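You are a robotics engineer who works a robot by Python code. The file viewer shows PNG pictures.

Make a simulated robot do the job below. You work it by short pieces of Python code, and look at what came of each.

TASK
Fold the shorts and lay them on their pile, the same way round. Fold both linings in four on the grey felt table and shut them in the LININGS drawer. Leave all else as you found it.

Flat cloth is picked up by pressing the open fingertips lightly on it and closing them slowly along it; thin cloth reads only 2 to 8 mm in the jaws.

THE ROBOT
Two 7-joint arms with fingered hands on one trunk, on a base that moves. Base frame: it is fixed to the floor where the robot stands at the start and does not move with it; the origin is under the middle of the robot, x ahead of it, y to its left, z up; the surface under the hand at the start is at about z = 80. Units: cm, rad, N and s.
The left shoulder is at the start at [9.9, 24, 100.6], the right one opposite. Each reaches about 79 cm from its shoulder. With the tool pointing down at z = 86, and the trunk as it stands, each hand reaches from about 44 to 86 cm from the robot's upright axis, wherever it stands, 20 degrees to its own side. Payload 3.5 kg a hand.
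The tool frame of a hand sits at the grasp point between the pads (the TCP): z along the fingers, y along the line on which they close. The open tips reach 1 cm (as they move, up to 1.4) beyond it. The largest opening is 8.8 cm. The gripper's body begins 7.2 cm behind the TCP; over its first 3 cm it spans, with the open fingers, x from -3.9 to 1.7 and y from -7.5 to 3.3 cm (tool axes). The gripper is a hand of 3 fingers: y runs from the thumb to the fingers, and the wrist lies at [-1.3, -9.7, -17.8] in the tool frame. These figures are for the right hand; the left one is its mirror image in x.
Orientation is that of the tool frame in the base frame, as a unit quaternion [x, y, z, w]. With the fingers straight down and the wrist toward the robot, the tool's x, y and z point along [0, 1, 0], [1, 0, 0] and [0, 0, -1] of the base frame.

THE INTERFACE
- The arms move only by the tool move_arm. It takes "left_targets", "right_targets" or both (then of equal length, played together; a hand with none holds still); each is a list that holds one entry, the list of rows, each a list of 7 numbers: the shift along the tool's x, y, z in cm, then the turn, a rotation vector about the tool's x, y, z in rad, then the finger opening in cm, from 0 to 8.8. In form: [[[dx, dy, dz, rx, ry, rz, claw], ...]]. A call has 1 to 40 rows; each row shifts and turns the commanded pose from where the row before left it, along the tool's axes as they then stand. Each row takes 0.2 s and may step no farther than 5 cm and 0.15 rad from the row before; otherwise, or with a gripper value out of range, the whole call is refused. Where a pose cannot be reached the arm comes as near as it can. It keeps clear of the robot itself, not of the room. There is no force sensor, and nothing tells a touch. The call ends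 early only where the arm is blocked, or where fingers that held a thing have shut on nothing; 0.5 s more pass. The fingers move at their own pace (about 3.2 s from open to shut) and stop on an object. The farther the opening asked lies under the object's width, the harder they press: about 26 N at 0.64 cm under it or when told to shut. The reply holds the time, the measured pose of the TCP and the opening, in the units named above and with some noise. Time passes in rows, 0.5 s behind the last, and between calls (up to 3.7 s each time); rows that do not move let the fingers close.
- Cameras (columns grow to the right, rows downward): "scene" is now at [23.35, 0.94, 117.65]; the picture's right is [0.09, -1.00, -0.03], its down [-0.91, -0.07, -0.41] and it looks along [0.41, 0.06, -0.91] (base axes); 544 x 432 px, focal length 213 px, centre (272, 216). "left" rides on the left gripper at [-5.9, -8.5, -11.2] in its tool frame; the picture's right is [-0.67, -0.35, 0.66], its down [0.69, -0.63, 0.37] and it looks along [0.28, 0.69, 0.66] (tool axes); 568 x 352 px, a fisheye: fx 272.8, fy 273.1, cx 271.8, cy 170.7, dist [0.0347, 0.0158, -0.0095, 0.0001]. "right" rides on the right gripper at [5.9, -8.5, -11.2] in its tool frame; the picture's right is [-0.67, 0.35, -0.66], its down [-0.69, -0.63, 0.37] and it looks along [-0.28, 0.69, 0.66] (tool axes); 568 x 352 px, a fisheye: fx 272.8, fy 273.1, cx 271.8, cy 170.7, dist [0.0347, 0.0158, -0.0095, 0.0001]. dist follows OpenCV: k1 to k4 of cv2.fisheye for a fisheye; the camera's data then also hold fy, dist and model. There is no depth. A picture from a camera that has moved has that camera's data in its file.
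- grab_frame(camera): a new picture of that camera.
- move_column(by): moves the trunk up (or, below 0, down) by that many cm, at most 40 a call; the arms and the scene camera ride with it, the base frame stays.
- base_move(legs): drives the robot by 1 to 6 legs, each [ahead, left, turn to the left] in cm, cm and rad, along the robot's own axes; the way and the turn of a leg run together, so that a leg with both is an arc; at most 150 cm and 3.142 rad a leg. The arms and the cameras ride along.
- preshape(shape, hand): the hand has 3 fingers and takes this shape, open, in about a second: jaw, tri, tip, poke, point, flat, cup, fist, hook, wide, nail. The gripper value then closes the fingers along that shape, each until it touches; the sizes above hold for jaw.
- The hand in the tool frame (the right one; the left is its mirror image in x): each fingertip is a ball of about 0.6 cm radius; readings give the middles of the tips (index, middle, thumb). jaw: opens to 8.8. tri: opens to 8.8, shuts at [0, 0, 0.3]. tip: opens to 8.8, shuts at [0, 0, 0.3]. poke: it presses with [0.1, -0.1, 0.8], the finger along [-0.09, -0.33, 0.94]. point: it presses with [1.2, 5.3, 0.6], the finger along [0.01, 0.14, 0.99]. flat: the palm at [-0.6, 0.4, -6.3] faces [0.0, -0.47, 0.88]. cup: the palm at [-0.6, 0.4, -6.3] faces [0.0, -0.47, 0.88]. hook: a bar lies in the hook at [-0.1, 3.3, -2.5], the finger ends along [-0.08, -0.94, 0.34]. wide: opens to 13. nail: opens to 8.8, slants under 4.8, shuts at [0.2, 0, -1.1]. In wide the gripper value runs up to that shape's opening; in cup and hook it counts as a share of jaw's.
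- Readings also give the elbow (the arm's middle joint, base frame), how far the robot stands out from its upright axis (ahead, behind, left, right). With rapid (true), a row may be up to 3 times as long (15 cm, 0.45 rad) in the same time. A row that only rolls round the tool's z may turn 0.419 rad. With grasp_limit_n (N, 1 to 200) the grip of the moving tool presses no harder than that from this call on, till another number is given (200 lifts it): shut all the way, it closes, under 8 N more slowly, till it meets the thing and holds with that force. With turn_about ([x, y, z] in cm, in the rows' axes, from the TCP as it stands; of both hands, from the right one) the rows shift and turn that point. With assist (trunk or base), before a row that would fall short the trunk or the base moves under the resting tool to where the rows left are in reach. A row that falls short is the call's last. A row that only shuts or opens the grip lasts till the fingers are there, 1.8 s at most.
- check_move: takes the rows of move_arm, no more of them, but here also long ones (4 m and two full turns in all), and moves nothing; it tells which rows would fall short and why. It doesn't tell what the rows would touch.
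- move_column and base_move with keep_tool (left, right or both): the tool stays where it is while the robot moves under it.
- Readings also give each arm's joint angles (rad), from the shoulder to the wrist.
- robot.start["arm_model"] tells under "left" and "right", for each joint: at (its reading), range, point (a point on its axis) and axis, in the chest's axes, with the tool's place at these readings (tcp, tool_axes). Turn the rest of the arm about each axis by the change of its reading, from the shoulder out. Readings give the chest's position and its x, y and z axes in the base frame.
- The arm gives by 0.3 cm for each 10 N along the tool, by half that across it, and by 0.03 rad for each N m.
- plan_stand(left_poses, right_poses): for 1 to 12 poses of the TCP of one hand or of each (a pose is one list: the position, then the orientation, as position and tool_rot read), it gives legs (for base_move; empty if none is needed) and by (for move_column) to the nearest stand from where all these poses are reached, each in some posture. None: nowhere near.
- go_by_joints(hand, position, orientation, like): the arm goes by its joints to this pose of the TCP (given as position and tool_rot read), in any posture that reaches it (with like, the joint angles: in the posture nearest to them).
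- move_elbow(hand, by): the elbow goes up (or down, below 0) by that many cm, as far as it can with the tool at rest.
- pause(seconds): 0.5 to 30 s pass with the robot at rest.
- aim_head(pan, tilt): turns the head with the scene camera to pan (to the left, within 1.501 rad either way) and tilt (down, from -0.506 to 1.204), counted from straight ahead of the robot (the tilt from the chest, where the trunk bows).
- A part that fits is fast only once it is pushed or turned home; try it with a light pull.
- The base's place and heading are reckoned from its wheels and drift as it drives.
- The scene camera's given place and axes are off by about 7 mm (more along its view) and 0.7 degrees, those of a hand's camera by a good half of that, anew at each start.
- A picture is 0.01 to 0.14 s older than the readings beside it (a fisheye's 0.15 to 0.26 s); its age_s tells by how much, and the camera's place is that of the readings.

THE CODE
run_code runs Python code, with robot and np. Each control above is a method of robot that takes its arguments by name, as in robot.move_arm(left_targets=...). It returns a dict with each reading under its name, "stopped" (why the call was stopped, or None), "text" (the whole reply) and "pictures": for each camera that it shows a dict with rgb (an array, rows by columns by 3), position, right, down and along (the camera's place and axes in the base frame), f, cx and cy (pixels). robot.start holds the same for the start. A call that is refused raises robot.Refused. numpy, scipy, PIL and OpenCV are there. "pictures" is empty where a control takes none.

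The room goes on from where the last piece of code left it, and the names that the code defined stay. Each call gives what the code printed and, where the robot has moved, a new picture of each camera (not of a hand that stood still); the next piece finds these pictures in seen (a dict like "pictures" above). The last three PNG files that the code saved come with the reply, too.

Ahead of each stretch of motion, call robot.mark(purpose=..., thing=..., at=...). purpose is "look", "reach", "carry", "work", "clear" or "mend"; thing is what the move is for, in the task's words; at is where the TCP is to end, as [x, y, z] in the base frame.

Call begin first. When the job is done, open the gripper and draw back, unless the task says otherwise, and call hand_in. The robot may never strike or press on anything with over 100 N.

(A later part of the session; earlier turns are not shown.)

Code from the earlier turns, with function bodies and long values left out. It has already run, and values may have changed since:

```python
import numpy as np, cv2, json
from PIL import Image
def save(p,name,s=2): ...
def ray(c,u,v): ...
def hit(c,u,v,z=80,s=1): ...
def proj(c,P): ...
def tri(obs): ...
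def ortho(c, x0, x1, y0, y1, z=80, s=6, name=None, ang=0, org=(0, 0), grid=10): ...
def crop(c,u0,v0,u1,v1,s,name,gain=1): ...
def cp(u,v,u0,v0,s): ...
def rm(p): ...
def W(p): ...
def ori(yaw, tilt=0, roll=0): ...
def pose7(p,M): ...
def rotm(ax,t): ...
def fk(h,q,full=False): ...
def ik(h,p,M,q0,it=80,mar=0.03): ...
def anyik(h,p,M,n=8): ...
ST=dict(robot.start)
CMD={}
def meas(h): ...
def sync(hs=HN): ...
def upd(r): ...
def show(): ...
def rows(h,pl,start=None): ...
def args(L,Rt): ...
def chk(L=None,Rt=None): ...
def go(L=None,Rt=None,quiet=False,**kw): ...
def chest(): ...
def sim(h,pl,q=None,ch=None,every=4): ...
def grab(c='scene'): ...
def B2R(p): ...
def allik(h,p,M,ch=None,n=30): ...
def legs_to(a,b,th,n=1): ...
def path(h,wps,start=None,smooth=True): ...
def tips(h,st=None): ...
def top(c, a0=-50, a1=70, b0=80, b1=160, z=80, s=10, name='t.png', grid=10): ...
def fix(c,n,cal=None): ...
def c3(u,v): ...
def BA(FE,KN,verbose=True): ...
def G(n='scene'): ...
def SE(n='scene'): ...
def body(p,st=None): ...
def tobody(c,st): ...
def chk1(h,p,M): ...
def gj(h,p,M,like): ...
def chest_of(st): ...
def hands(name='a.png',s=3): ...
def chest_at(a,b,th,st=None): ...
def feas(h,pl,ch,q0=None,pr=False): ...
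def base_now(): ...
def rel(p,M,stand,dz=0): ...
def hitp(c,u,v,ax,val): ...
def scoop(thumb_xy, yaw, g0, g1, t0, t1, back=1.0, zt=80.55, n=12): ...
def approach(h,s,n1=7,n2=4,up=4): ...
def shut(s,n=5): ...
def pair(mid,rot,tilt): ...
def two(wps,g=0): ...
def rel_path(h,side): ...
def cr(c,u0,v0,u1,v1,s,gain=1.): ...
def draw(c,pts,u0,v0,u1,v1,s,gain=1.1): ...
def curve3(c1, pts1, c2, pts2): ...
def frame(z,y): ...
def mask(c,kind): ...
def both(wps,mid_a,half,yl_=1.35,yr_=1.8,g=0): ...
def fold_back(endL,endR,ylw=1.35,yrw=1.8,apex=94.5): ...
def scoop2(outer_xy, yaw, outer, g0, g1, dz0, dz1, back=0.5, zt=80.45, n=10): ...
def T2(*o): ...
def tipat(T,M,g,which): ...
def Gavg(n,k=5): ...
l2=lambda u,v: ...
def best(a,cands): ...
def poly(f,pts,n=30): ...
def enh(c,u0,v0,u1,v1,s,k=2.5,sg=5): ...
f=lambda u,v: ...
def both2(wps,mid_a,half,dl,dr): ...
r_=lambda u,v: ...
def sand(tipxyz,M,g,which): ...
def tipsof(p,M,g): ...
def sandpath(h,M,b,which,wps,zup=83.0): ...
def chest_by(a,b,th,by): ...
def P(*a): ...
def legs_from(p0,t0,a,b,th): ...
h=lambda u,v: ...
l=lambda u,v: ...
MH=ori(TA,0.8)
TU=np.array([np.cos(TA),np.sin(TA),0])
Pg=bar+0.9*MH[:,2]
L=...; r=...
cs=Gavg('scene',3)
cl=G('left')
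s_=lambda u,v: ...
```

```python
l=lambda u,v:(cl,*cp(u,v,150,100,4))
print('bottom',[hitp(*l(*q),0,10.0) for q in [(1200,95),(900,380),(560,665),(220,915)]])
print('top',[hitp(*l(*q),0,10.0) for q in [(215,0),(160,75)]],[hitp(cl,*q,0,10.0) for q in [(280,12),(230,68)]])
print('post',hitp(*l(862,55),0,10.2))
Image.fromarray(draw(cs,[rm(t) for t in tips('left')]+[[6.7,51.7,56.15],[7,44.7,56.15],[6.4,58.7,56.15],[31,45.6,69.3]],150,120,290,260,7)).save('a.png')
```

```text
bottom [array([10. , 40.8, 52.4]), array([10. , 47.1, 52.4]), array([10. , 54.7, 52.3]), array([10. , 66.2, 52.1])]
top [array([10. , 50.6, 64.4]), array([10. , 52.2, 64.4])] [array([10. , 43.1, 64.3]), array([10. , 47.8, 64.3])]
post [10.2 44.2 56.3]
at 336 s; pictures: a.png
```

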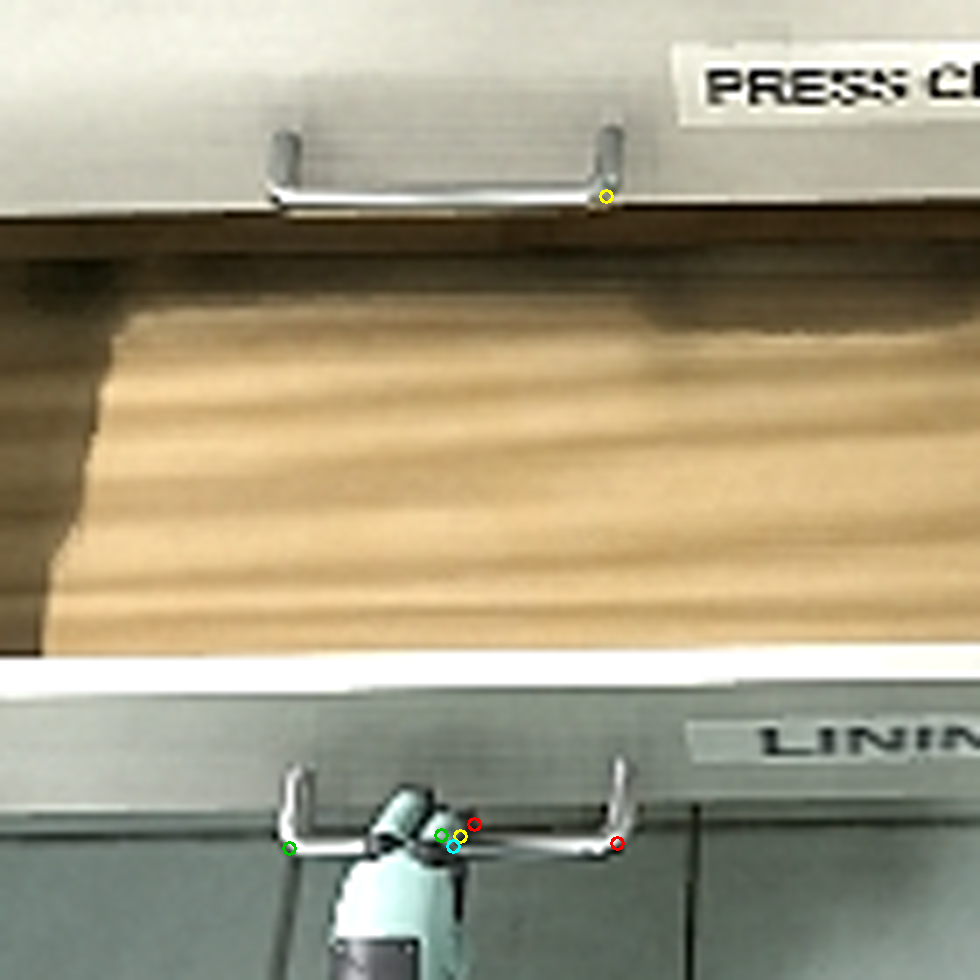

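```python
p0=CMD['left'][0]
L=path('left',[(5,p0-.1*MH[:,1],MH,2.5),(3,p0-4*MH[:,2],MH,3.0),(7,[4,51,76],ori(-.55,.5),4),(8,[10,46,93],ori(-1.41,.25),5)])
Rt=[CMD['right']]*8+path('right',[(15,[13,13,93],ori(1.71,.25),5)])
r=chk(L,Rt);sim('left',L);sim('right',Rt)
if 'every row' in r['text']:
    robot.mark(purpose='clear',thing='LININGS drawer',at=list(W([10,46,93])))
    cs_d=cs
    go(L,Rt)
    cs=Gavg('scene',2);cl=Gavg('left',3);cr_=Gavg('right',3);save(cl,'l.png',2);save(cr_,'r.png',2)
```

```text
left_targets 23 maxstep 2.94 0.112
right_targets 23 maxstep 2.08 0.015
left hand would fall short: row 14, 15, 16, 17, 18, 19 (row 14: joint 4 at its end (1 is at the shoulder); short by 2.6 cm and 0.087 rad; another posture of the arm reaches the last pose; with assist the robot looks for a place from which the rows are in reach)
left fingertips at the last pose, as now bent (base frame): [[26.0, 38.5, 92.9], [27.4, 38.6, 93.1], [26.6, 38.9, 92.9]]
right fingertips at the last pose, as now bent (base frame): [[17.0, 9.7, 93.4], [18.3, 9.3, 93.4], [16.2, 4.6, 92.2]]
left 3 [ 7.3 51.7 55.5] [ 0.32  0.68 -0.95  1.81 -0.92 -1.24  2.22] err 0.0 elb [-27.  74.  73.]
left 7 [ 4.5 51.6 58.3] [ 0.25  0.72 -0.95  1.97 -0.9  -1.29  2.15] err 0.0 elb [-29.  75.  74.]
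left 11 [ 4.1 51.4 67.7] [ 0.38  1.15 -0.9   2.41 -0.41 -1.09  1.81] err 0.01 elb [-24.  84.  83.]
left 13 [ 4.  51.1 73.5] [ 0.04  0.35 -0.    2.48  0.88 -1.08  0.11] err 1.27 elb [-35.  68.  70.]
left 14 [ 4. 51. 76.] [ 0.15  0.63 -0.    2.48  1.03 -1.1   0.3 ] err 1.96 elb [-31.  75.  73.]
left 15 [ 4.2 50.7 78.5] [ 0.26  0.84 -0.    2.48  1.2  -1.1   0.39] err 1.83 elb [-27.  80.  77.]
left 16 [ 4.8 50.1 81.1] [ 0.39  0.96  0.    2.48  1.36 -1.16  0.44] err 1.11 elb [-23.  82.  80.]
left 19 [ 7.8 47.7 88.8] [ 0.87  1.15 -0.14  2.29  1.87 -1.28  0.33] err 0.01 elb [-13.  82.  89.]
left 22 [10. 46. 93.] [ 1.23  1.09 -0.34  1.98  2.31 -1.54  0.1 ] err 0.0 elb [-6. 79. 93.]
right 3 [ 0.9 -1.8 79.9] [-0.03  1.51  0.38  1.95  2.69 -1.58 -0.8 ] err 0.02 elb [-26. -21.  96.]
right 7 [ 0.9 -1.8 79.9] [-0.03  1.51  0.38  1.95  2.69 -1.58 -0.8 ] err 0.02 elb [-26. -21.  96.]
right 11 [ 3.6  1.5 82.8] [ 0.27  1.61  0.12  1.92  2.78 -1.53 -0.8 ] err 0.0 elb [-22. -20.  99.]
right 15 [ 7.8  6.6 87.4] [ 0.86  1.52 -0.27  1.84  2.8  -1.62 -0.59] err 0.01 elb [-15. -18.  98.]
right 19 [11.6 11.3 91.5] [ 1.2   1.34 -0.44  1.71  2.79 -1.74 -0.43] err 0.0 elb [ -9. -15.  97.]
right 22 [13. 13. 93.] [ 1.3   1.27 -0.48  1.63  2.82 -1.79 -0.4 ] err 0.02 elb [ -7. -13.  97.]
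at 336 s; pictures: scene
```

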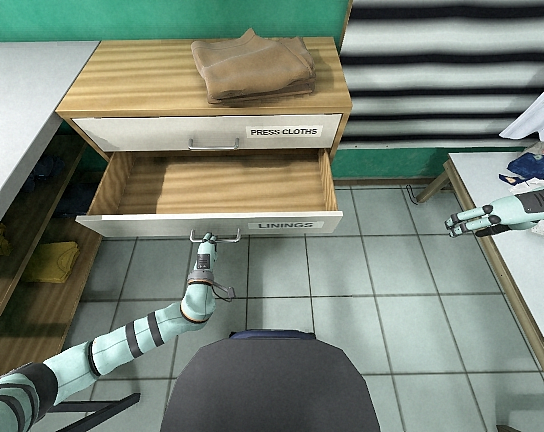

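```python
L=path('left',[(5,p0-.1*MH[:,1],MH,2.5),(3,p0-4*MH[:,2],MH,3.0),(4,[6.3,48.5,68],ori(-.2,.6),3.5),(5,[14,43,78],ori(-.75,.4),4.3),(6,[13,42,93],ori(-1.41,.25),5)])
r=chk(L,Rt);sim('left',L,every=2)
if 'every row' in r['text']:
    robot.mark(purpose='clear',thing='LININGS drawer',at=list(W([13,42,93])))
    cs_d=cs
    go(L,Rt)
    cs=Gavg('scene',2);cl=Gavg('left',3);cr_=Gavg('right',3);save(cl,'l.png',2);save(cr_,'r.png',2)
```

```text
left_targets 23 maxstep 3.15 0.117
right_targets 23 maxstep 2.08 0.015
every row is in reach
left fingertips at the last pose, as now bent (base frame): [[27.4, 33.7, 92.9], [28.7, 33.8, 93.1], [28.0, 34.1, 92.9]]
right fingertips at the last pose, as now bent (base frame): [[17.0, 9.7, 93.4], [18.3, 9.3, 93.4], [16.2, 4.6, 92.2]]
left 1 [ 7.4 51.7 55.5] [ 0.32  0.68 -0.95  1.81 -0.92 -1.24  2.22] err 0.0 elb [-27.  74.  73.]
left 3 [ 7.3 51.7 55.5] [ 0.32  0.68 -0.95  1.81 -0.92 -1.24  2.22] err 0.0 elb [-27.  74.  73.]
left 5 [ 6.6 51.7 55.9] [ 0.3   0.69 -0.95  1.84 -0.92 -1.26  2.21] err 0.01 elb [-27.  74.  73.]
left 7 [ 4.5 51.6 58.3] [ 0.25  0.72 -0.95  1.97 -0.9  -1.29  2.15] err 0.0 elb [-29.  75.  74.]
left 9 [ 5.1 50.5 62.7] [ 0.3   0.85 -0.92  2.2  -0.63 -1.23  1.9 ] err 0.01 elb [-27.  78.  76.]
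left 11 [ 6.3 48.5 68. ] [ 0.43  0.93 -0.86  2.38 -0.22 -1.26  1.67] err 0.01 elb [-23.  80.  78.]
left 13 [ 9.5 46.1 72. ] [ 0.7   1.06 -0.85  2.39  0.18 -1.13  1.48] err 0.01 elb [-16.  81.  83.]
left 15 [13.3 43.6 75.9] [ 1.04  1.16 -0.93  2.27  0.57 -0.9   1.24] err 0.0 elb [-10.  81.  89.]
left 17 [13.9 42.7 80.6] [ 1.36  1.29 -1.09  2.2   1.01 -0.66  0.87] err 0.01 elb [-8. 81. 97.]
left 19 [13.6 42.3 86.7] [ 1.68  1.36 -1.25  2.11  1.72 -0.59  0.24] err 0.02 elb [ -7.  80. 103.]
left 21 [13.1 42.  91.8] [ 1.76  1.32 -1.16  1.96  2.28 -0.86 -0.17] err 0.01 elb [ -6.  79. 104.]
left 22 [13. 42. 93.] [ 1.78  1.28 -1.12  1.88  2.44 -1.01 -0.27] err 0.01 elb [ -6.  78. 104.]
t 343.3 stopped None base [-40.1  33.4] 0.019 out [61.0, 26.0, 51.0, 55.0] trunk [-8.7, 36.7] chest [-32.   33.6  99.4]
left [13.02 42.01 92.99] cmd [13. 42. 93.] z [ 0.04 -0.24 -0.97] y [ 0.16 -0.95  0.25] gap 4.88 q [1.721, 1.271, -1.035, 1.899, 2.388, -1.044, -0.195] elb [ -5.5  78.5 103.4]
right [12.95 12.81 93.09] cmd [13. 13. 93.] z [-0.04  0.25 -0.97] y [-0.13  0.96  0.25] gap 4.88 q [1.285, 1.281, -0.464, 1.644, 2.827, -1.799, -0.393] elb [ -7.5 -13.5  97. ]
at 343 s; pictures: scene, right, left, l.png, r.png
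```

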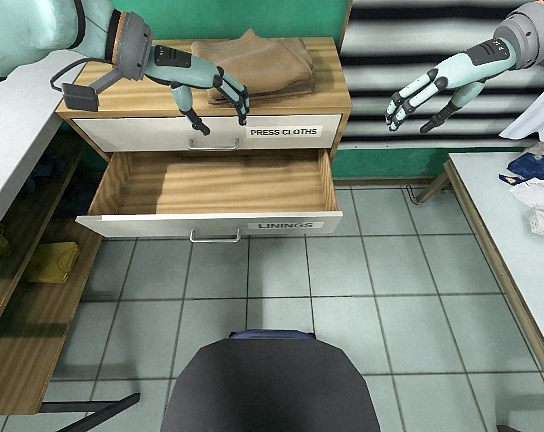

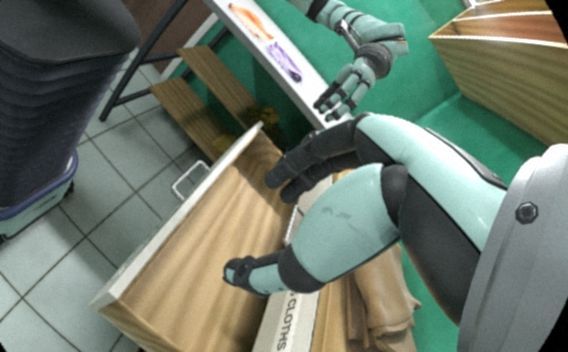

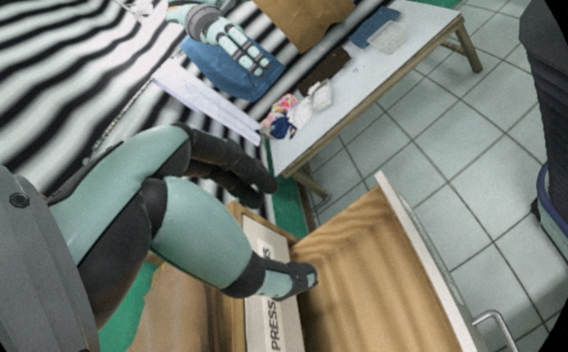

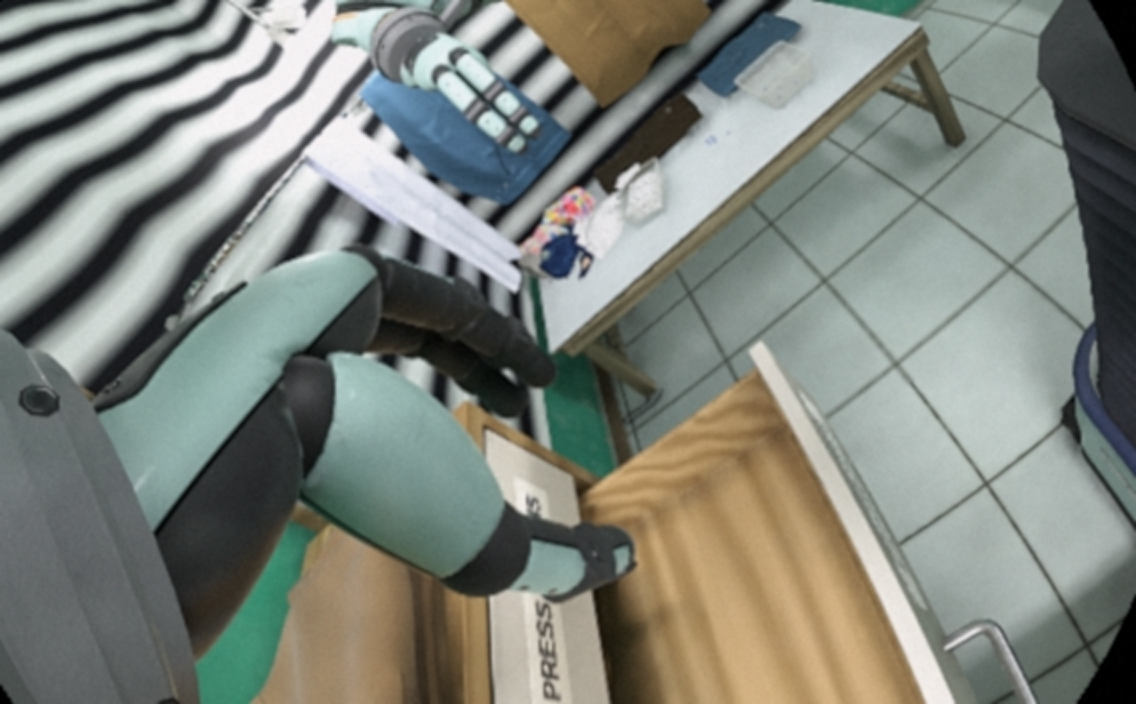

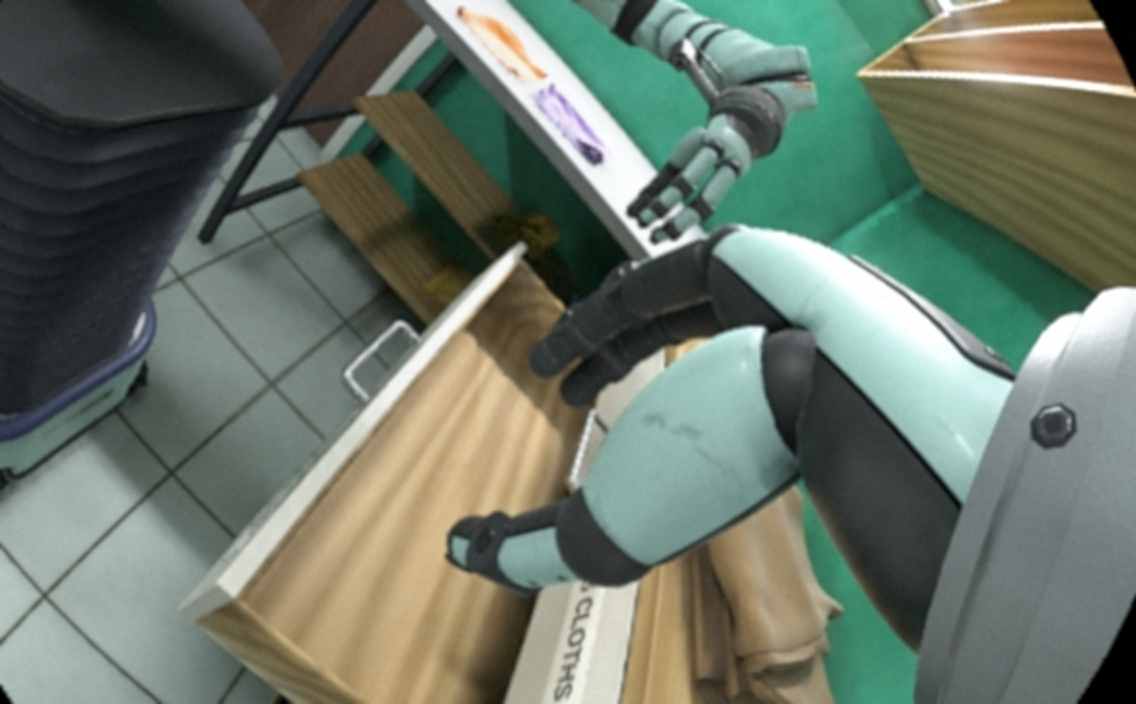

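```python
Image.fromarray(enh(cl,280,160,430,290,7,2,4)).save('a.png');Image.fromarray(enh(cs,300,135,350,225,10,2,3)).save('b.png')
print(rm(cl['position']),rm(cs['position']))
```

```text
[  5.2  51.8 101.8] [-15.2  33.2 116.2]
at 343 s; pictures: a.png, b.png
```

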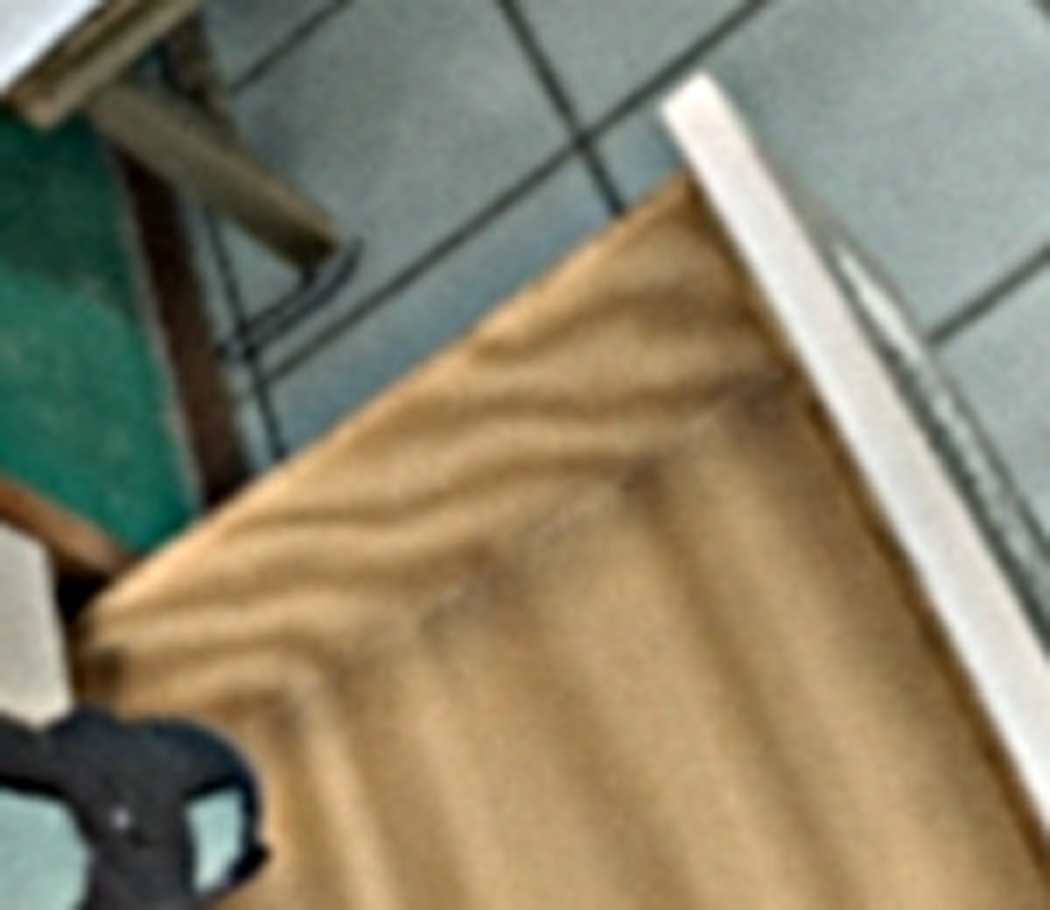

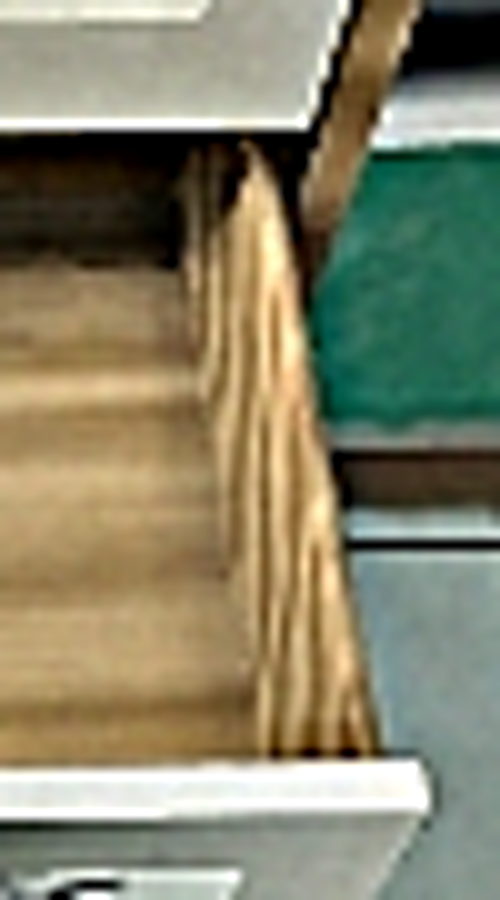

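```python
l=lambda u,v:(cl,*cp(u,v,280,160,7)); s_=lambda u,v:(cs,*cp(u,v,300,135,10))
T2(l(700,72),s_(432,808));T2(l(660,105),s_(420,760))
fl=poly(l,[(790,378),(690,440),(560,525),(440,600),(300,695),(200,765)],40)
for q in [(215,440),(232,580),(255,700),(260,750)]: print('floor',best(s_(*q),fl))
wt=poly(l,[(690,172),(620,215),(450,340),(280,462),(130,570),(80,605)],40)
for q in [(305,300),(330,450),(352,580),(380,750)]: print('walltop',best(s_(*q),wt))
# left wall, head camera and right hand camera
for z in (53,54,55): print(z,[hitp(*l(*q),2,z) for q in [(690,440),(440,600)]],[hitp(*s_(*q),2,z) for q in [(232,580),(255,700)]])
# grain lines
T2(l(632,482),s_(255,700))
```

```text
[11.7 15.3 64.5] [array([-0.1, -0. ]), array([-0. ,  0.1])]
[13.1 15.5 64.7] [array([-0.2, -0. ]), array([-0.1,  0.1])]
floor (np.float64(0.2), array([32.3, 17.5, 53.5]))
floor (np.float64(0.2), array([26.2, 17.4, 53.7]))
floor (np.float64(0.0), array([21.9, 16.8, 52.8]))
floor (np.float64(0.0), array([19.9, 16.8, 52.9]))
walltop (np.float64(0.1), array([31.2, 16.4, 62.4]))
walltop (np.float64(0.1), array([25.2, 16.2, 62.4]))
walltop (np.float64(0.2), array([20.5, 16. , 62.4]))
walltop (np.float64(0.0), array([14.9, 15.7, 62.1]))
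53 [array([19.5, 16.9, 53. ]), array([29.5, 17. , 53. ])] [array([26.6, 17.2, 53. ]), array([21.8, 16.8, 53. ])]
54 [array([19.2, 17.6, 54. ]), array([29. , 17.7, 54. ])] [array([26. , 17.5, 54. ]), array([21.2, 17.1, 54. ])]
55 [array([18.9, 18.3, 55. ]), array([28.5, 18.4, 55. ])] [array([25.3, 17.7, 55. ]), array([20.6, 17.3, 55. ])]
[21.9 16.7 52.7] [array([-0.2, -0. ]), array([-0. ,  0.1])]
at 343 s; pictures: none, as the robot has not moved
```

```python
robot.mark(purpose='reach',thing='linings',at=list(W([-29,106,81.3])))
lg=legs_to(-25.5,53,1.46,2);print(lg)
r=upd(robot.base_move(legs=lg));sync();print(r['stopped']);show()
cs=Gavg('scene',3);cl=Gavg('left',3);cr_=Gavg('right',3)
ims=[top(c,-40,16,88,122,81,14,None,5) for c in (cs,cl,cr_)]
Image.fromarray(np.vstack([np.hstack(ims[:2]),np.hstack([ims[2],ims[2]*0])])).save('t2.png')
```

```text
[[10.653942081716542, 6.548929844975425, 0.7204999999999999], [12.326906350048283, -2.107686843940481, 0.7204999999999999]]
None
t 347.9 stopped None base [-25.6  53.3] 1.451 out [61.0, 26.0, 51.0, 55.0] trunk [-8.7, 36.7] chest [-24.2  61.   99.4]
left [-26.71 106.83  92.98] cmd [-26.71 106.83  92.98] z [ 0.25  0.01 -0.97] y [0.97 0.04 0.25] gap 4.88 q [1.721, 1.271, -1.035, 1.897, 2.389, -1.045, -0.197] elb [-65.4  93.1 103.4]
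right [  2.22 102.91  93.  ] cmd [  2.22 102.91  93.  ] z [-0.25 -0.   -0.97] y [-0.97 -0.01  0.25] gap 4.88 q [1.283, 1.279, -0.461, 1.649, 2.822, -1.796, -0.396] elb [25.8 79.2 97. ]
at 348 s; pictures: scene, right, left, t2.png
```

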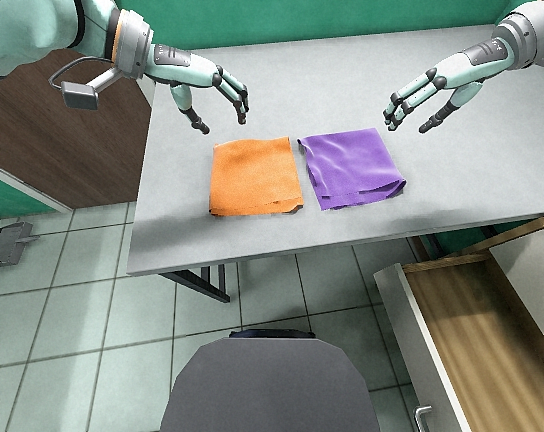

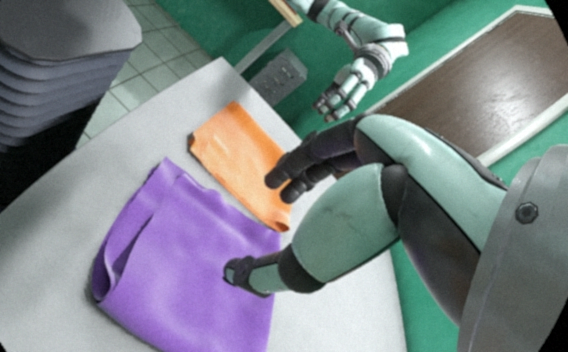

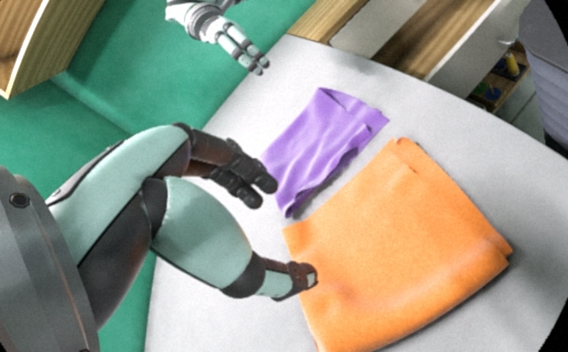

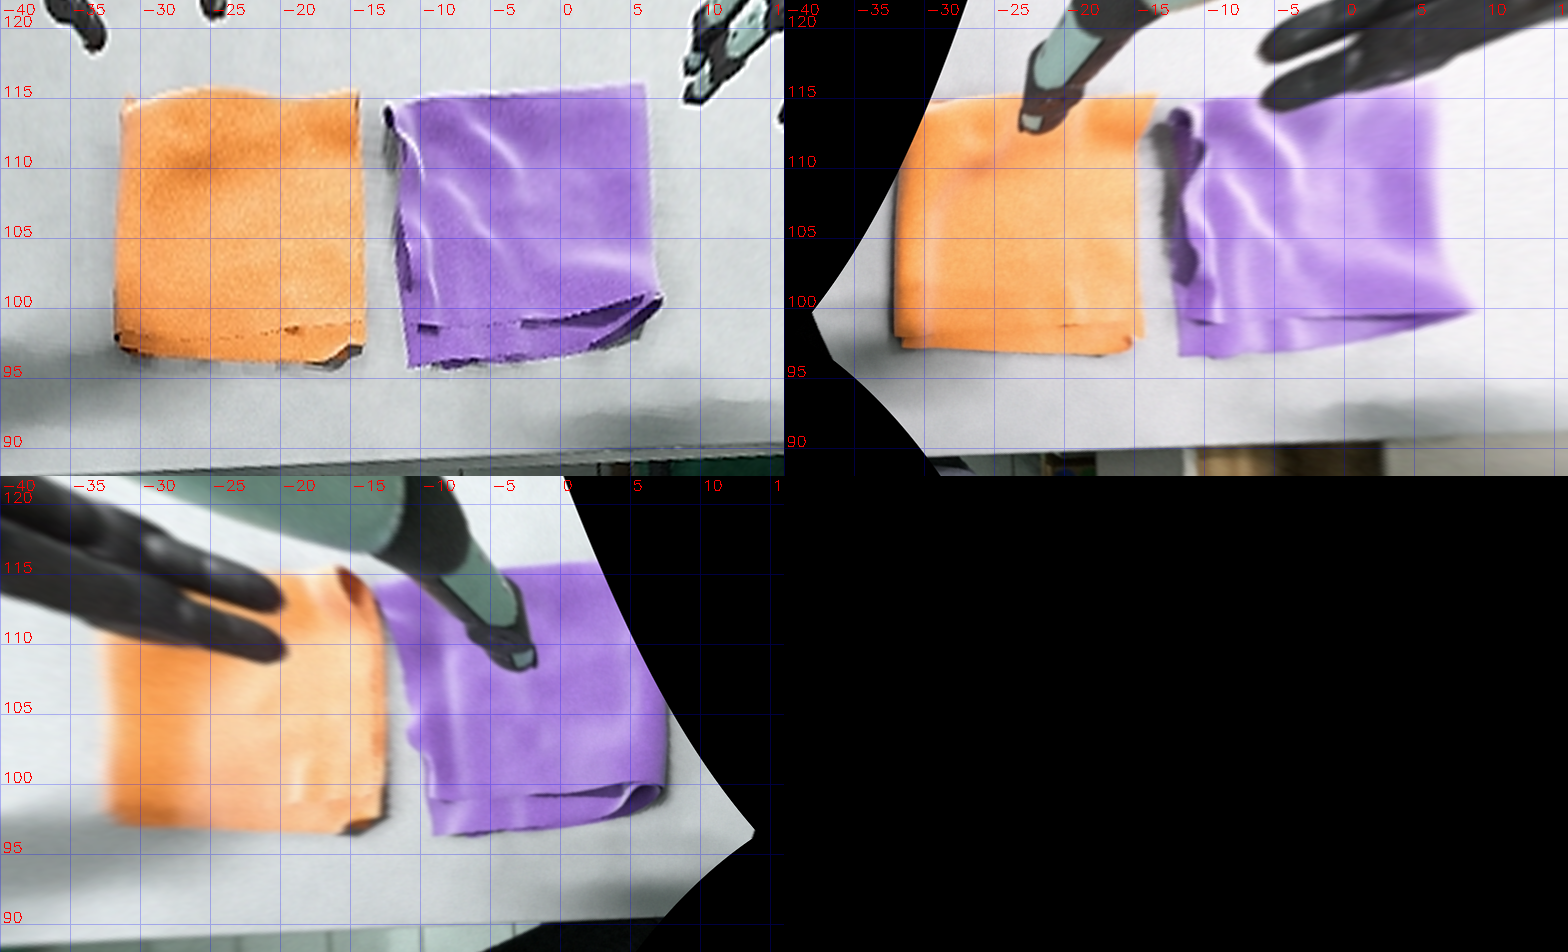

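```python
sL=scoop((-33.7,106.0),-0.02,5.1,0.7,0.19,0.42,back=0.8,zt=80.5,n=9)
sR=scoop((8.6,106.9),np.pi+0.04,5.1,0.7,0.19,0.36,back=0.8,zt=80.5,n=9)
L=approach('left',sL,4,3,3.5)+sL[1:]+shut(sL,4);Rt=approach('right',sR,4,3,3.5)+sR[1:]+shut(sR,4)
L2=path('left',[(4,[-27.5,106,88],ori(0,.3),0),(6,[-23,106,102],ori(0,.1),0)],start=L[-1])
R2=path('right',[(4,[2,106.6,88],ori(np.pi,.25),0),(6,[-2,106.3,102],ori(np.pi,.05),0)],start=Rt[-1])
r=chk(L+L2,Rt+R2);sim('left',L+L2);sim('right',Rt+R2)
```

```text
left_targets 30 maxstep 3.08 0.033
right_targets 30 maxstep 3.05 0.033
every row is in reach
left fingertips at the last pose, as now bent (base frame): [[21.4, 105.2, 102.1], [21.9, 106.6, 102.1], [15.8, 108.0, 101.5]]
right fingertips at the last pose, as now bent (base frame): [[35.2, 99.9, 101.9], [35.6, 101.2, 101.9], [41.0, 98.1, 101.6]]
left 3 [-30.6 105.9  84.8] [ 1.52  1.32 -1.05  1.94  2.37 -1.02 -0.41] err 0.0 elb [-67.  92. 100.]
left 7 [-30.5 105.9  81.4] [ 1.43  1.29 -1.05  1.93  2.32 -0.94 -0.49] err 0.0 elb [-68.  92.  98.]
left 11 [-29.8 105.9  81.3] [ 1.35  1.29 -0.99  1.93  2.37 -0.87 -0.61] err 0.0 elb [-68.  91.  97.]
left 15 [-29.3 105.9  81.1] [ 1.25  1.27 -0.93  1.91  2.44 -0.82 -0.74] err 0.0 elb [-68.  90.  95.]
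left 19 [-29.3 105.9  81.1] [ 1.25  1.27 -0.93  1.91  2.44 -0.82 -0.74] err 0.0 elb [-68.  90.  95.]
left 23 [-27.5 106.   88. ] [ 1.55  1.28 -1.02  1.94  2.38 -0.93 -0.39] err 0.0 elb [-67.  92. 100.]
left 27 [-24.1 106.   98.8] [ 1.94  1.17 -1.09  1.78  2.49 -1.24 -0.06] err 0.01 elb [-61.  95. 107.]
left 29 [-23. 106. 102.] [ 2.07  1.1  -1.12  1.67  2.55 -1.37  0.02] err 0.0 elb [-59.  95. 110.]
right 3 [  5.5 106.8  84.8] [ 1.24  1.15 -0.53  1.42  2.72 -1.9  -0.58] err 0.0 elb [24. 81. 93.]
right 7 [  5.4 106.8  81.4] [ 1.17  1.11 -0.51  1.41  2.66 -1.86 -0.65] err 0.01 elb [24. 81. 91.]
right 11 [  4.8 106.7  81.3] [ 1.14  1.09 -0.49  1.39  2.7  -1.84 -0.68] err 0.01 elb [24. 81. 91.]
right 15 [  4.2 106.7  81.1] [ 1.11  1.07 -0.46  1.37  2.74 -1.83 -0.72] err 0.01 elb [24. 81. 90.]
right 19 [  4.2 106.7  81.1] [ 1.11  1.07 -0.46  1.37  2.74 -1.83 -0.72] err 0.01 elb [24. 81. 90.]
right 23 [  2.  106.6  88. ] [ 1.27  1.14 -0.51  1.5   2.7  -1.8  -0.49] err 0.0 elb [24. 82. 94.]
right 27 [ -1.1 106.4  98.8] [ 1.64  1.14 -0.65  1.47  2.79 -1.96 -0.18] err 0.01 elb [ 22.  85. 101.]
right 29 [ -2.  106.3 102. ] [ 1.79  1.12 -0.72  1.42  2.83 -2.04 -0.08] err 0.0 elb [ 20.  86. 104.]
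at 348 s; pictures: scene
```

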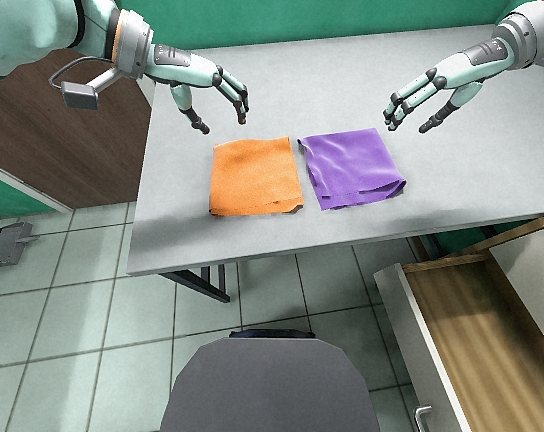

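```python
robot.mark(purpose='reach',thing='linings',at=list(W(sL[-1][0])))
go(L,Rt)
cs=G('scene');cl=G('left');cr_=G('right')
Image.fromarray(np.hstack([cr(cl,130,90,430,352,3,1.1),cr(cr_,130,90,430,352,3,1.3)])).save('a.png');Image.fromarray(cr(cs,160,100,450,240,5,1.)).save('b.png')
```

```text
t 352.7 stopped None base [-25.6  53.4] 1.451 out [66.0, 26.0, 54.0, 53.0] trunk [-8.7, 36.7] chest [-24.3  60.9  99.4]
left [-29.33 105.9   81.2 ] cmd [-29.26 105.91  81.13] z [ 0.4  -0.01 -0.91] y [ 0.91 -0.02  0.4 ] gap 0.53 q [1.25, 1.269, -0.916, 1.927, 2.424, -0.829, -0.712] elb [-68.6  90.2  95.1]
right [  4.18 106.68  81.12] cmd [  4.17 106.72  81.08] z [-0.35 -0.01 -0.94] y [-0.93 -0.04  0.35] gap 0.74 q [1.1, 1.075, -0.454, 1.384, 2.747, -1.833, -0.714] elb [23.6 80.1 89.8]
at 353 s; pictures: scene, right, left, a.png, b.png
```

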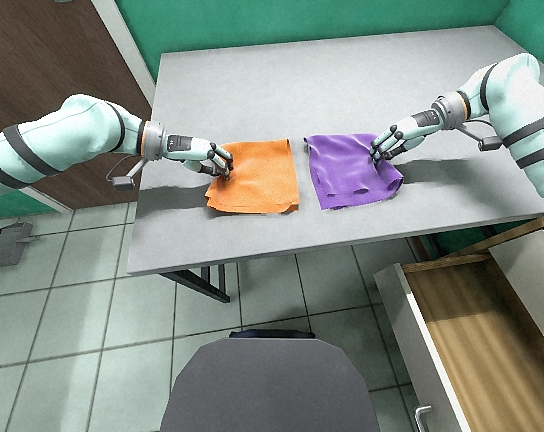

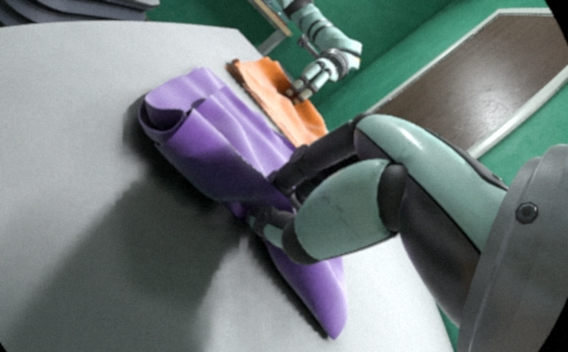

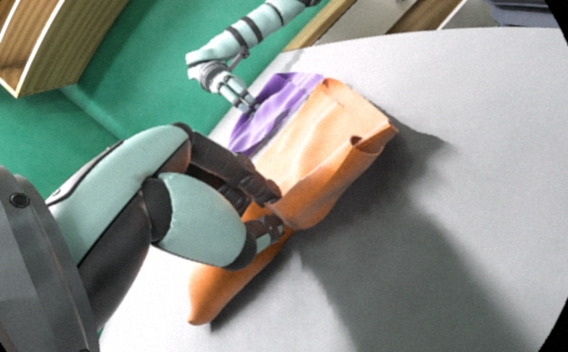

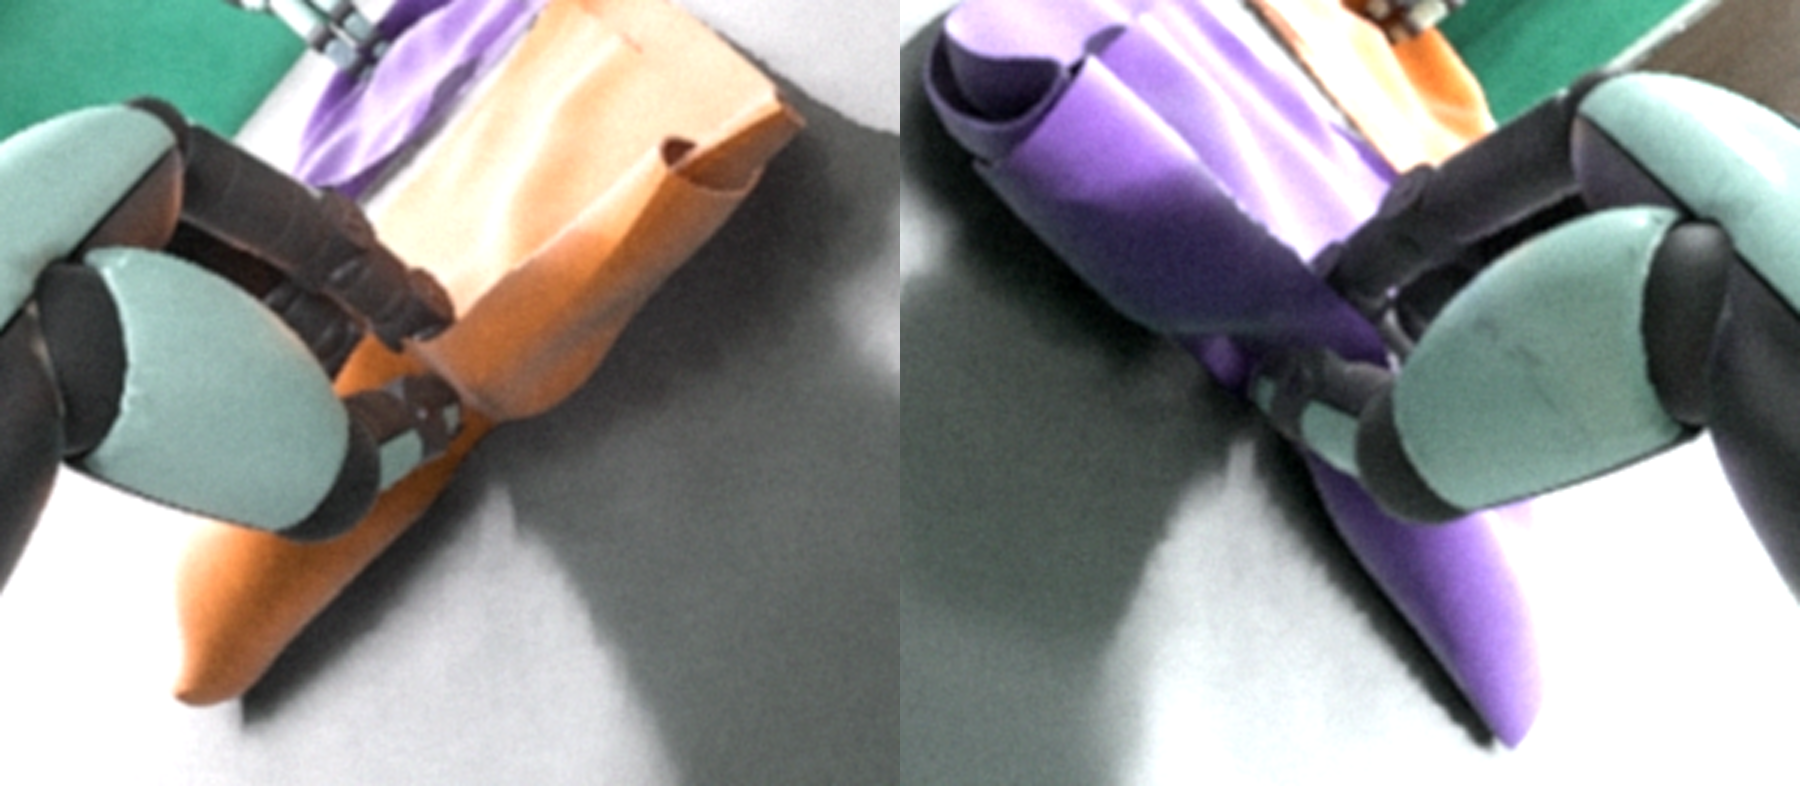

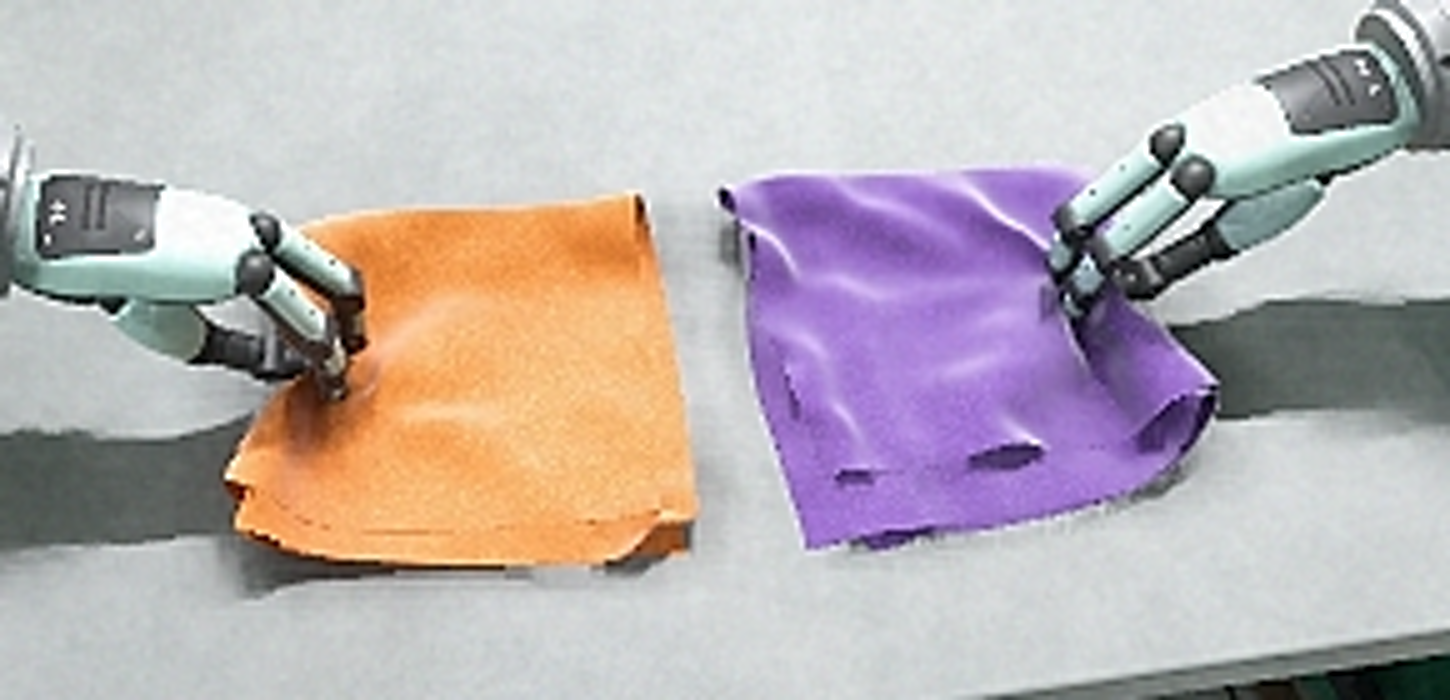

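```python
robot.mark(purpose='carry',thing='linings',at=list(W([21,50,56])))
L2=path('left',[(5,[-27.7,106,88],ori(0,.3),0),(7,[-22,106,101],ori(0,.05),0)])
R2=path('right',[(5,[2.6,106.6,88],ori(np.pi+.03,.25),0),(7,[-3,106.3,101],ori(np.pi+.02,.05),0)])
r=chk(L2,R2)
if 'every row' in r['text']:
    go(L2,R2)
    cs=G('scene');cl=G('left');cr_=G('right')
    Image.fromarray(np.hstack([cr(cl,130,60,500,352,3,1.1),cr(cr_,70,60,440,352,3,1.3)])).save('a.png');Image.fromarray(cr(cs,160,40,450,220,5,1.)).save('b.png')
```

```text
left_targets 12 maxstep 2.55 0.036
right_targets 12 maxstep 2.54 0.029
every row is in reach
left fingertips at the last pose, as now bent (base frame): [[20.1, 105.6, 100.8], [20.9, 107.0, 100.8], [19.8, 106.6, 101.3]]
right fingertips at the last pose, as now bent (base frame): [[36.1, 99.5, 100.8], [36.9, 100.7, 101.0], [37.2, 99.3, 101.1]]
t 356.2 stopped None base [-25.6  53.4] 1.451 out [63.0, 26.0, 44.0, 49.0] trunk [-8.7, 36.7] chest [-24.2  61.1  99.3]
left [-22.07 106.   101.  ] cmd [-22. 106. 101.] z [ 0.05  0.   -1.  ] y [1.   0.   0.05] gap 0.53 q [2.086, 1.061, -1.133, 1.672, 2.512, -1.398, 0.084] elb [-58.   95.8 109.8]
right [ -3.04 106.26 101.06] cmd [ -3.  106.3 101. ] z [-0.05 -0.   -1.  ] y [-1.   -0.02  0.05] gap 0.59 q [1.766, 1.11, -0.703, 1.456, 2.812, -2.021, -0.082] elb [ 20.   86.1 103.6]
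at 357 s; pictures: scene, right, left, b.png
```

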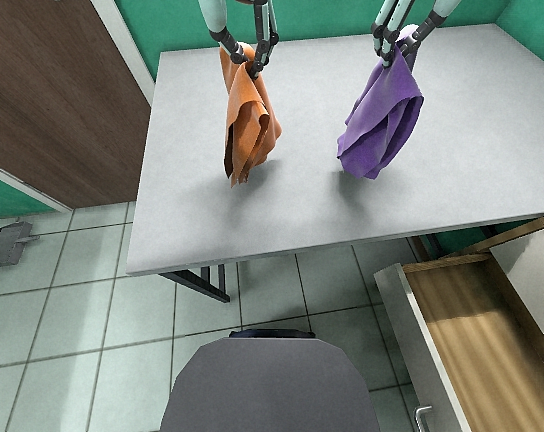

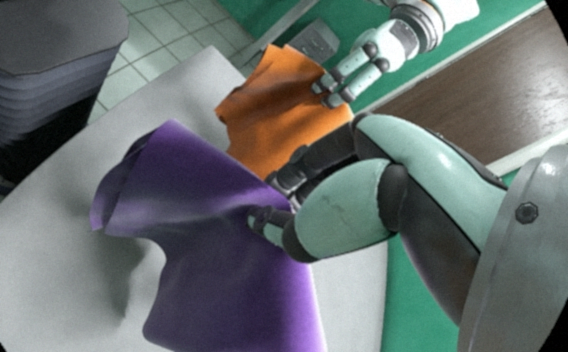

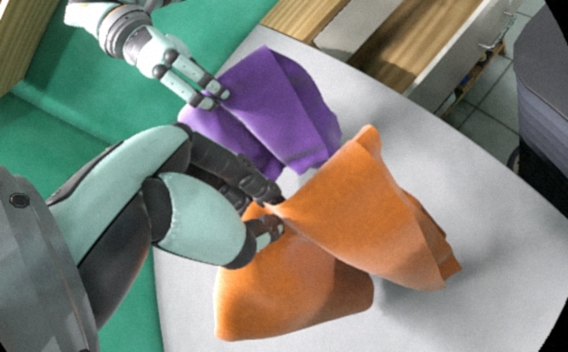

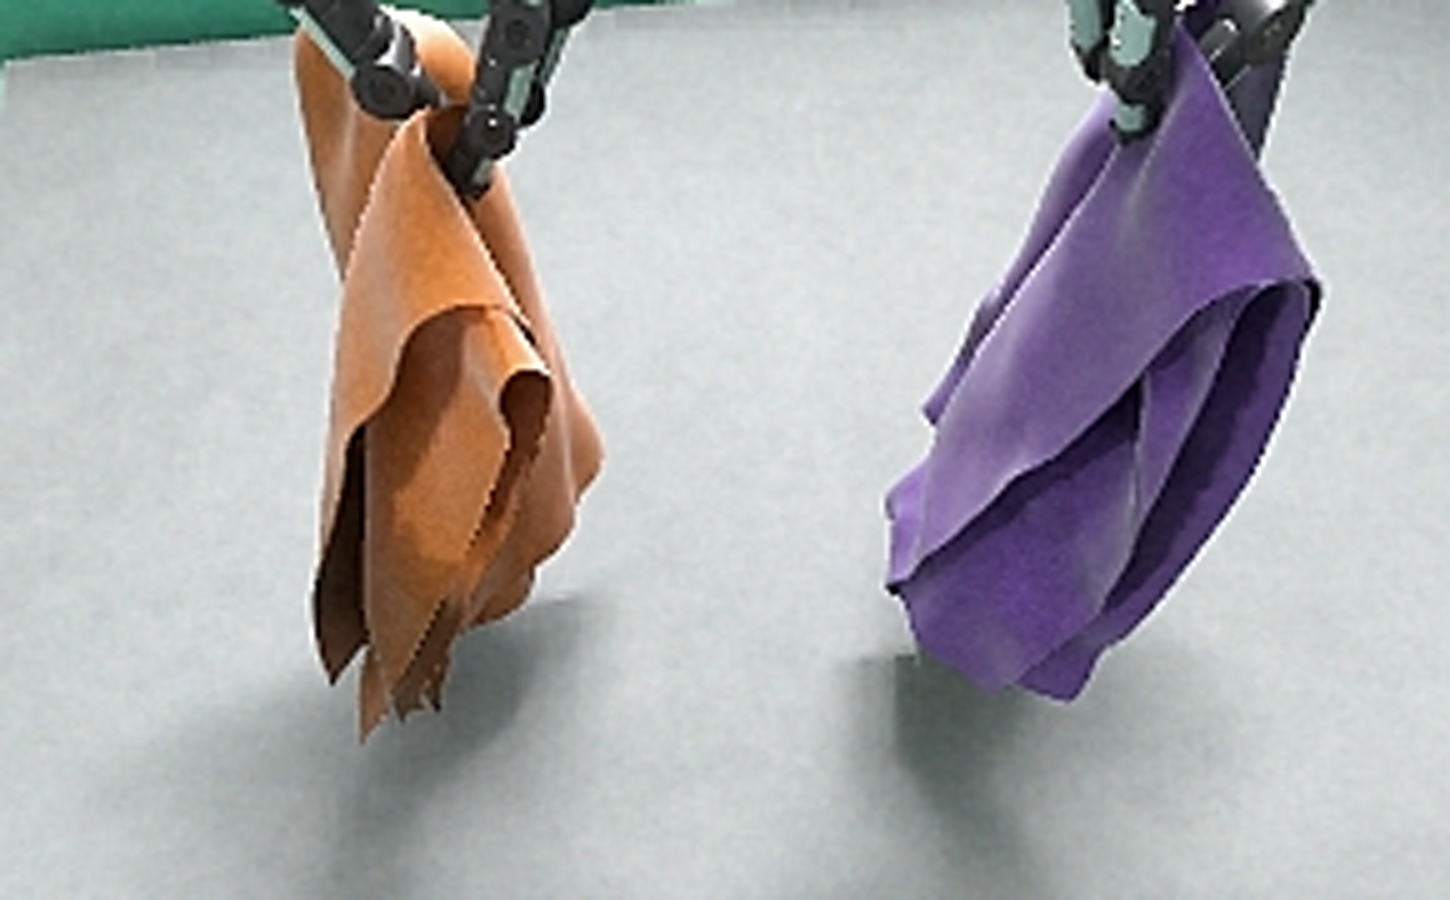

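```python
ch=chest_by(-33,38,.04,-13)
qL=np.array(ST['left_joint angles']);qR=np.array(ST['right_joint angles'])
feas('right',[(P(21,22,90),ori(1.61,0)),(P(22,22,72),ori(1.61,-.05)),(P(22,35,64),ori(1.61,-.25)),(P(22,43,56),ori(1.61,-.4))],ch,qR,True)
feas('left',[(P(20,60,95),ori(-1.53,0)),(P(20,73,85),ori(-1.53,-.05)),(P(20.5,73,72),ori(-1.53,-.1)),(P(21,60,64),ori(-1.53,-.25)),(P(21,52,56),ori(-1.53,-.4))],ch,qL,True)
lg=legs_to(-33,38,.04,2);print(lg)
r=upd(robot.base_move(legs=lg));sync();print(r['stopped']);show()
cs=Gavg('scene',3);cl=G('left');cr_=G('right');save(cs,'s.png',2)
```

```text
right [21. 22. 90.] [ 1.41  1.2  -0.63  1.74  2.51 -1.74 -0.15] 0.0 [ 3. -6. 98.]
right [22. 22. 72.] [ 1.08  1.02 -0.66  1.69  2.1  -1.54 -0.41] 0.01 [ 1. -5. 88.]
right [22. 35. 64.] [ 1.26  0.62 -0.94  1.47  1.72 -1.51 -0.17] 0.0 [ 7.  7. 84.]
right [22. 43. 56.] [ 1.34  0.23 -1.07  0.99  1.52 -1.43 -0.23] 0.0 [ 7. 19. 82.]
left [20. 60. 95.] [ 1.79  1.38 -1.07  1.66  2.74 -1.61 -0.35] 0.01 [ -2.  85. 106.]
left [20. 73. 85.] [ 1.49  1.54 -1.07  1.55  2.75 -1.62 -0.77] 0.01 [ -7.  89. 103.]
left [20.5 73.  72. ] [ 1.29  1.4  -1.13  1.51  2.51 -1.35 -0.97] 0.0 [-5. 88. 98.]
left [21. 60. 64.] [ 1.39  1.08 -1.31  1.59  2.03 -1.13 -0.57] 0.0 [ 1. 82. 93.]
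left [21. 52. 56.] [ 1.42  0.73 -1.47  1.38  1.77 -1.1  -0.34] 0.01 [ 5. 74. 89.]
[[-8.707994834414874, -0.18273817641575635, -0.7055], [-6.5107969988459224, -5.785506867780454, -0.7055]]
None
t 363.6 stopped None base [-33.   37.9] 0.038 out [63.0, 26.0, 44.0, 49.0] trunk [-8.7, 36.8] chest [-24.7  38.1  99.3]
left [ 20.03  42.68 101.07] cmd [ 20.03  42.68 101.07] z [ 0.01 -0.05 -1.  ] y [ 0.15 -0.99  0.05] gap 0.42 q [2.089, 1.059, -1.134, 1.669, 2.515, -1.403, 0.086] elb [  4.8  76.6 109.9]
right [ 23.13  23.93 101.07] cmd [ 23.13  23.93 101.07] z [-0.01  0.05 -1.  ] y [-0.17  0.98  0.05] gap 0.32 q [1.766, 1.11, -0.703, 1.457, 2.813, -2.021, -0.084] elb [  6.7  -1.8 103.6]
at 364 s; pictures: scene, right, left, s.png
```

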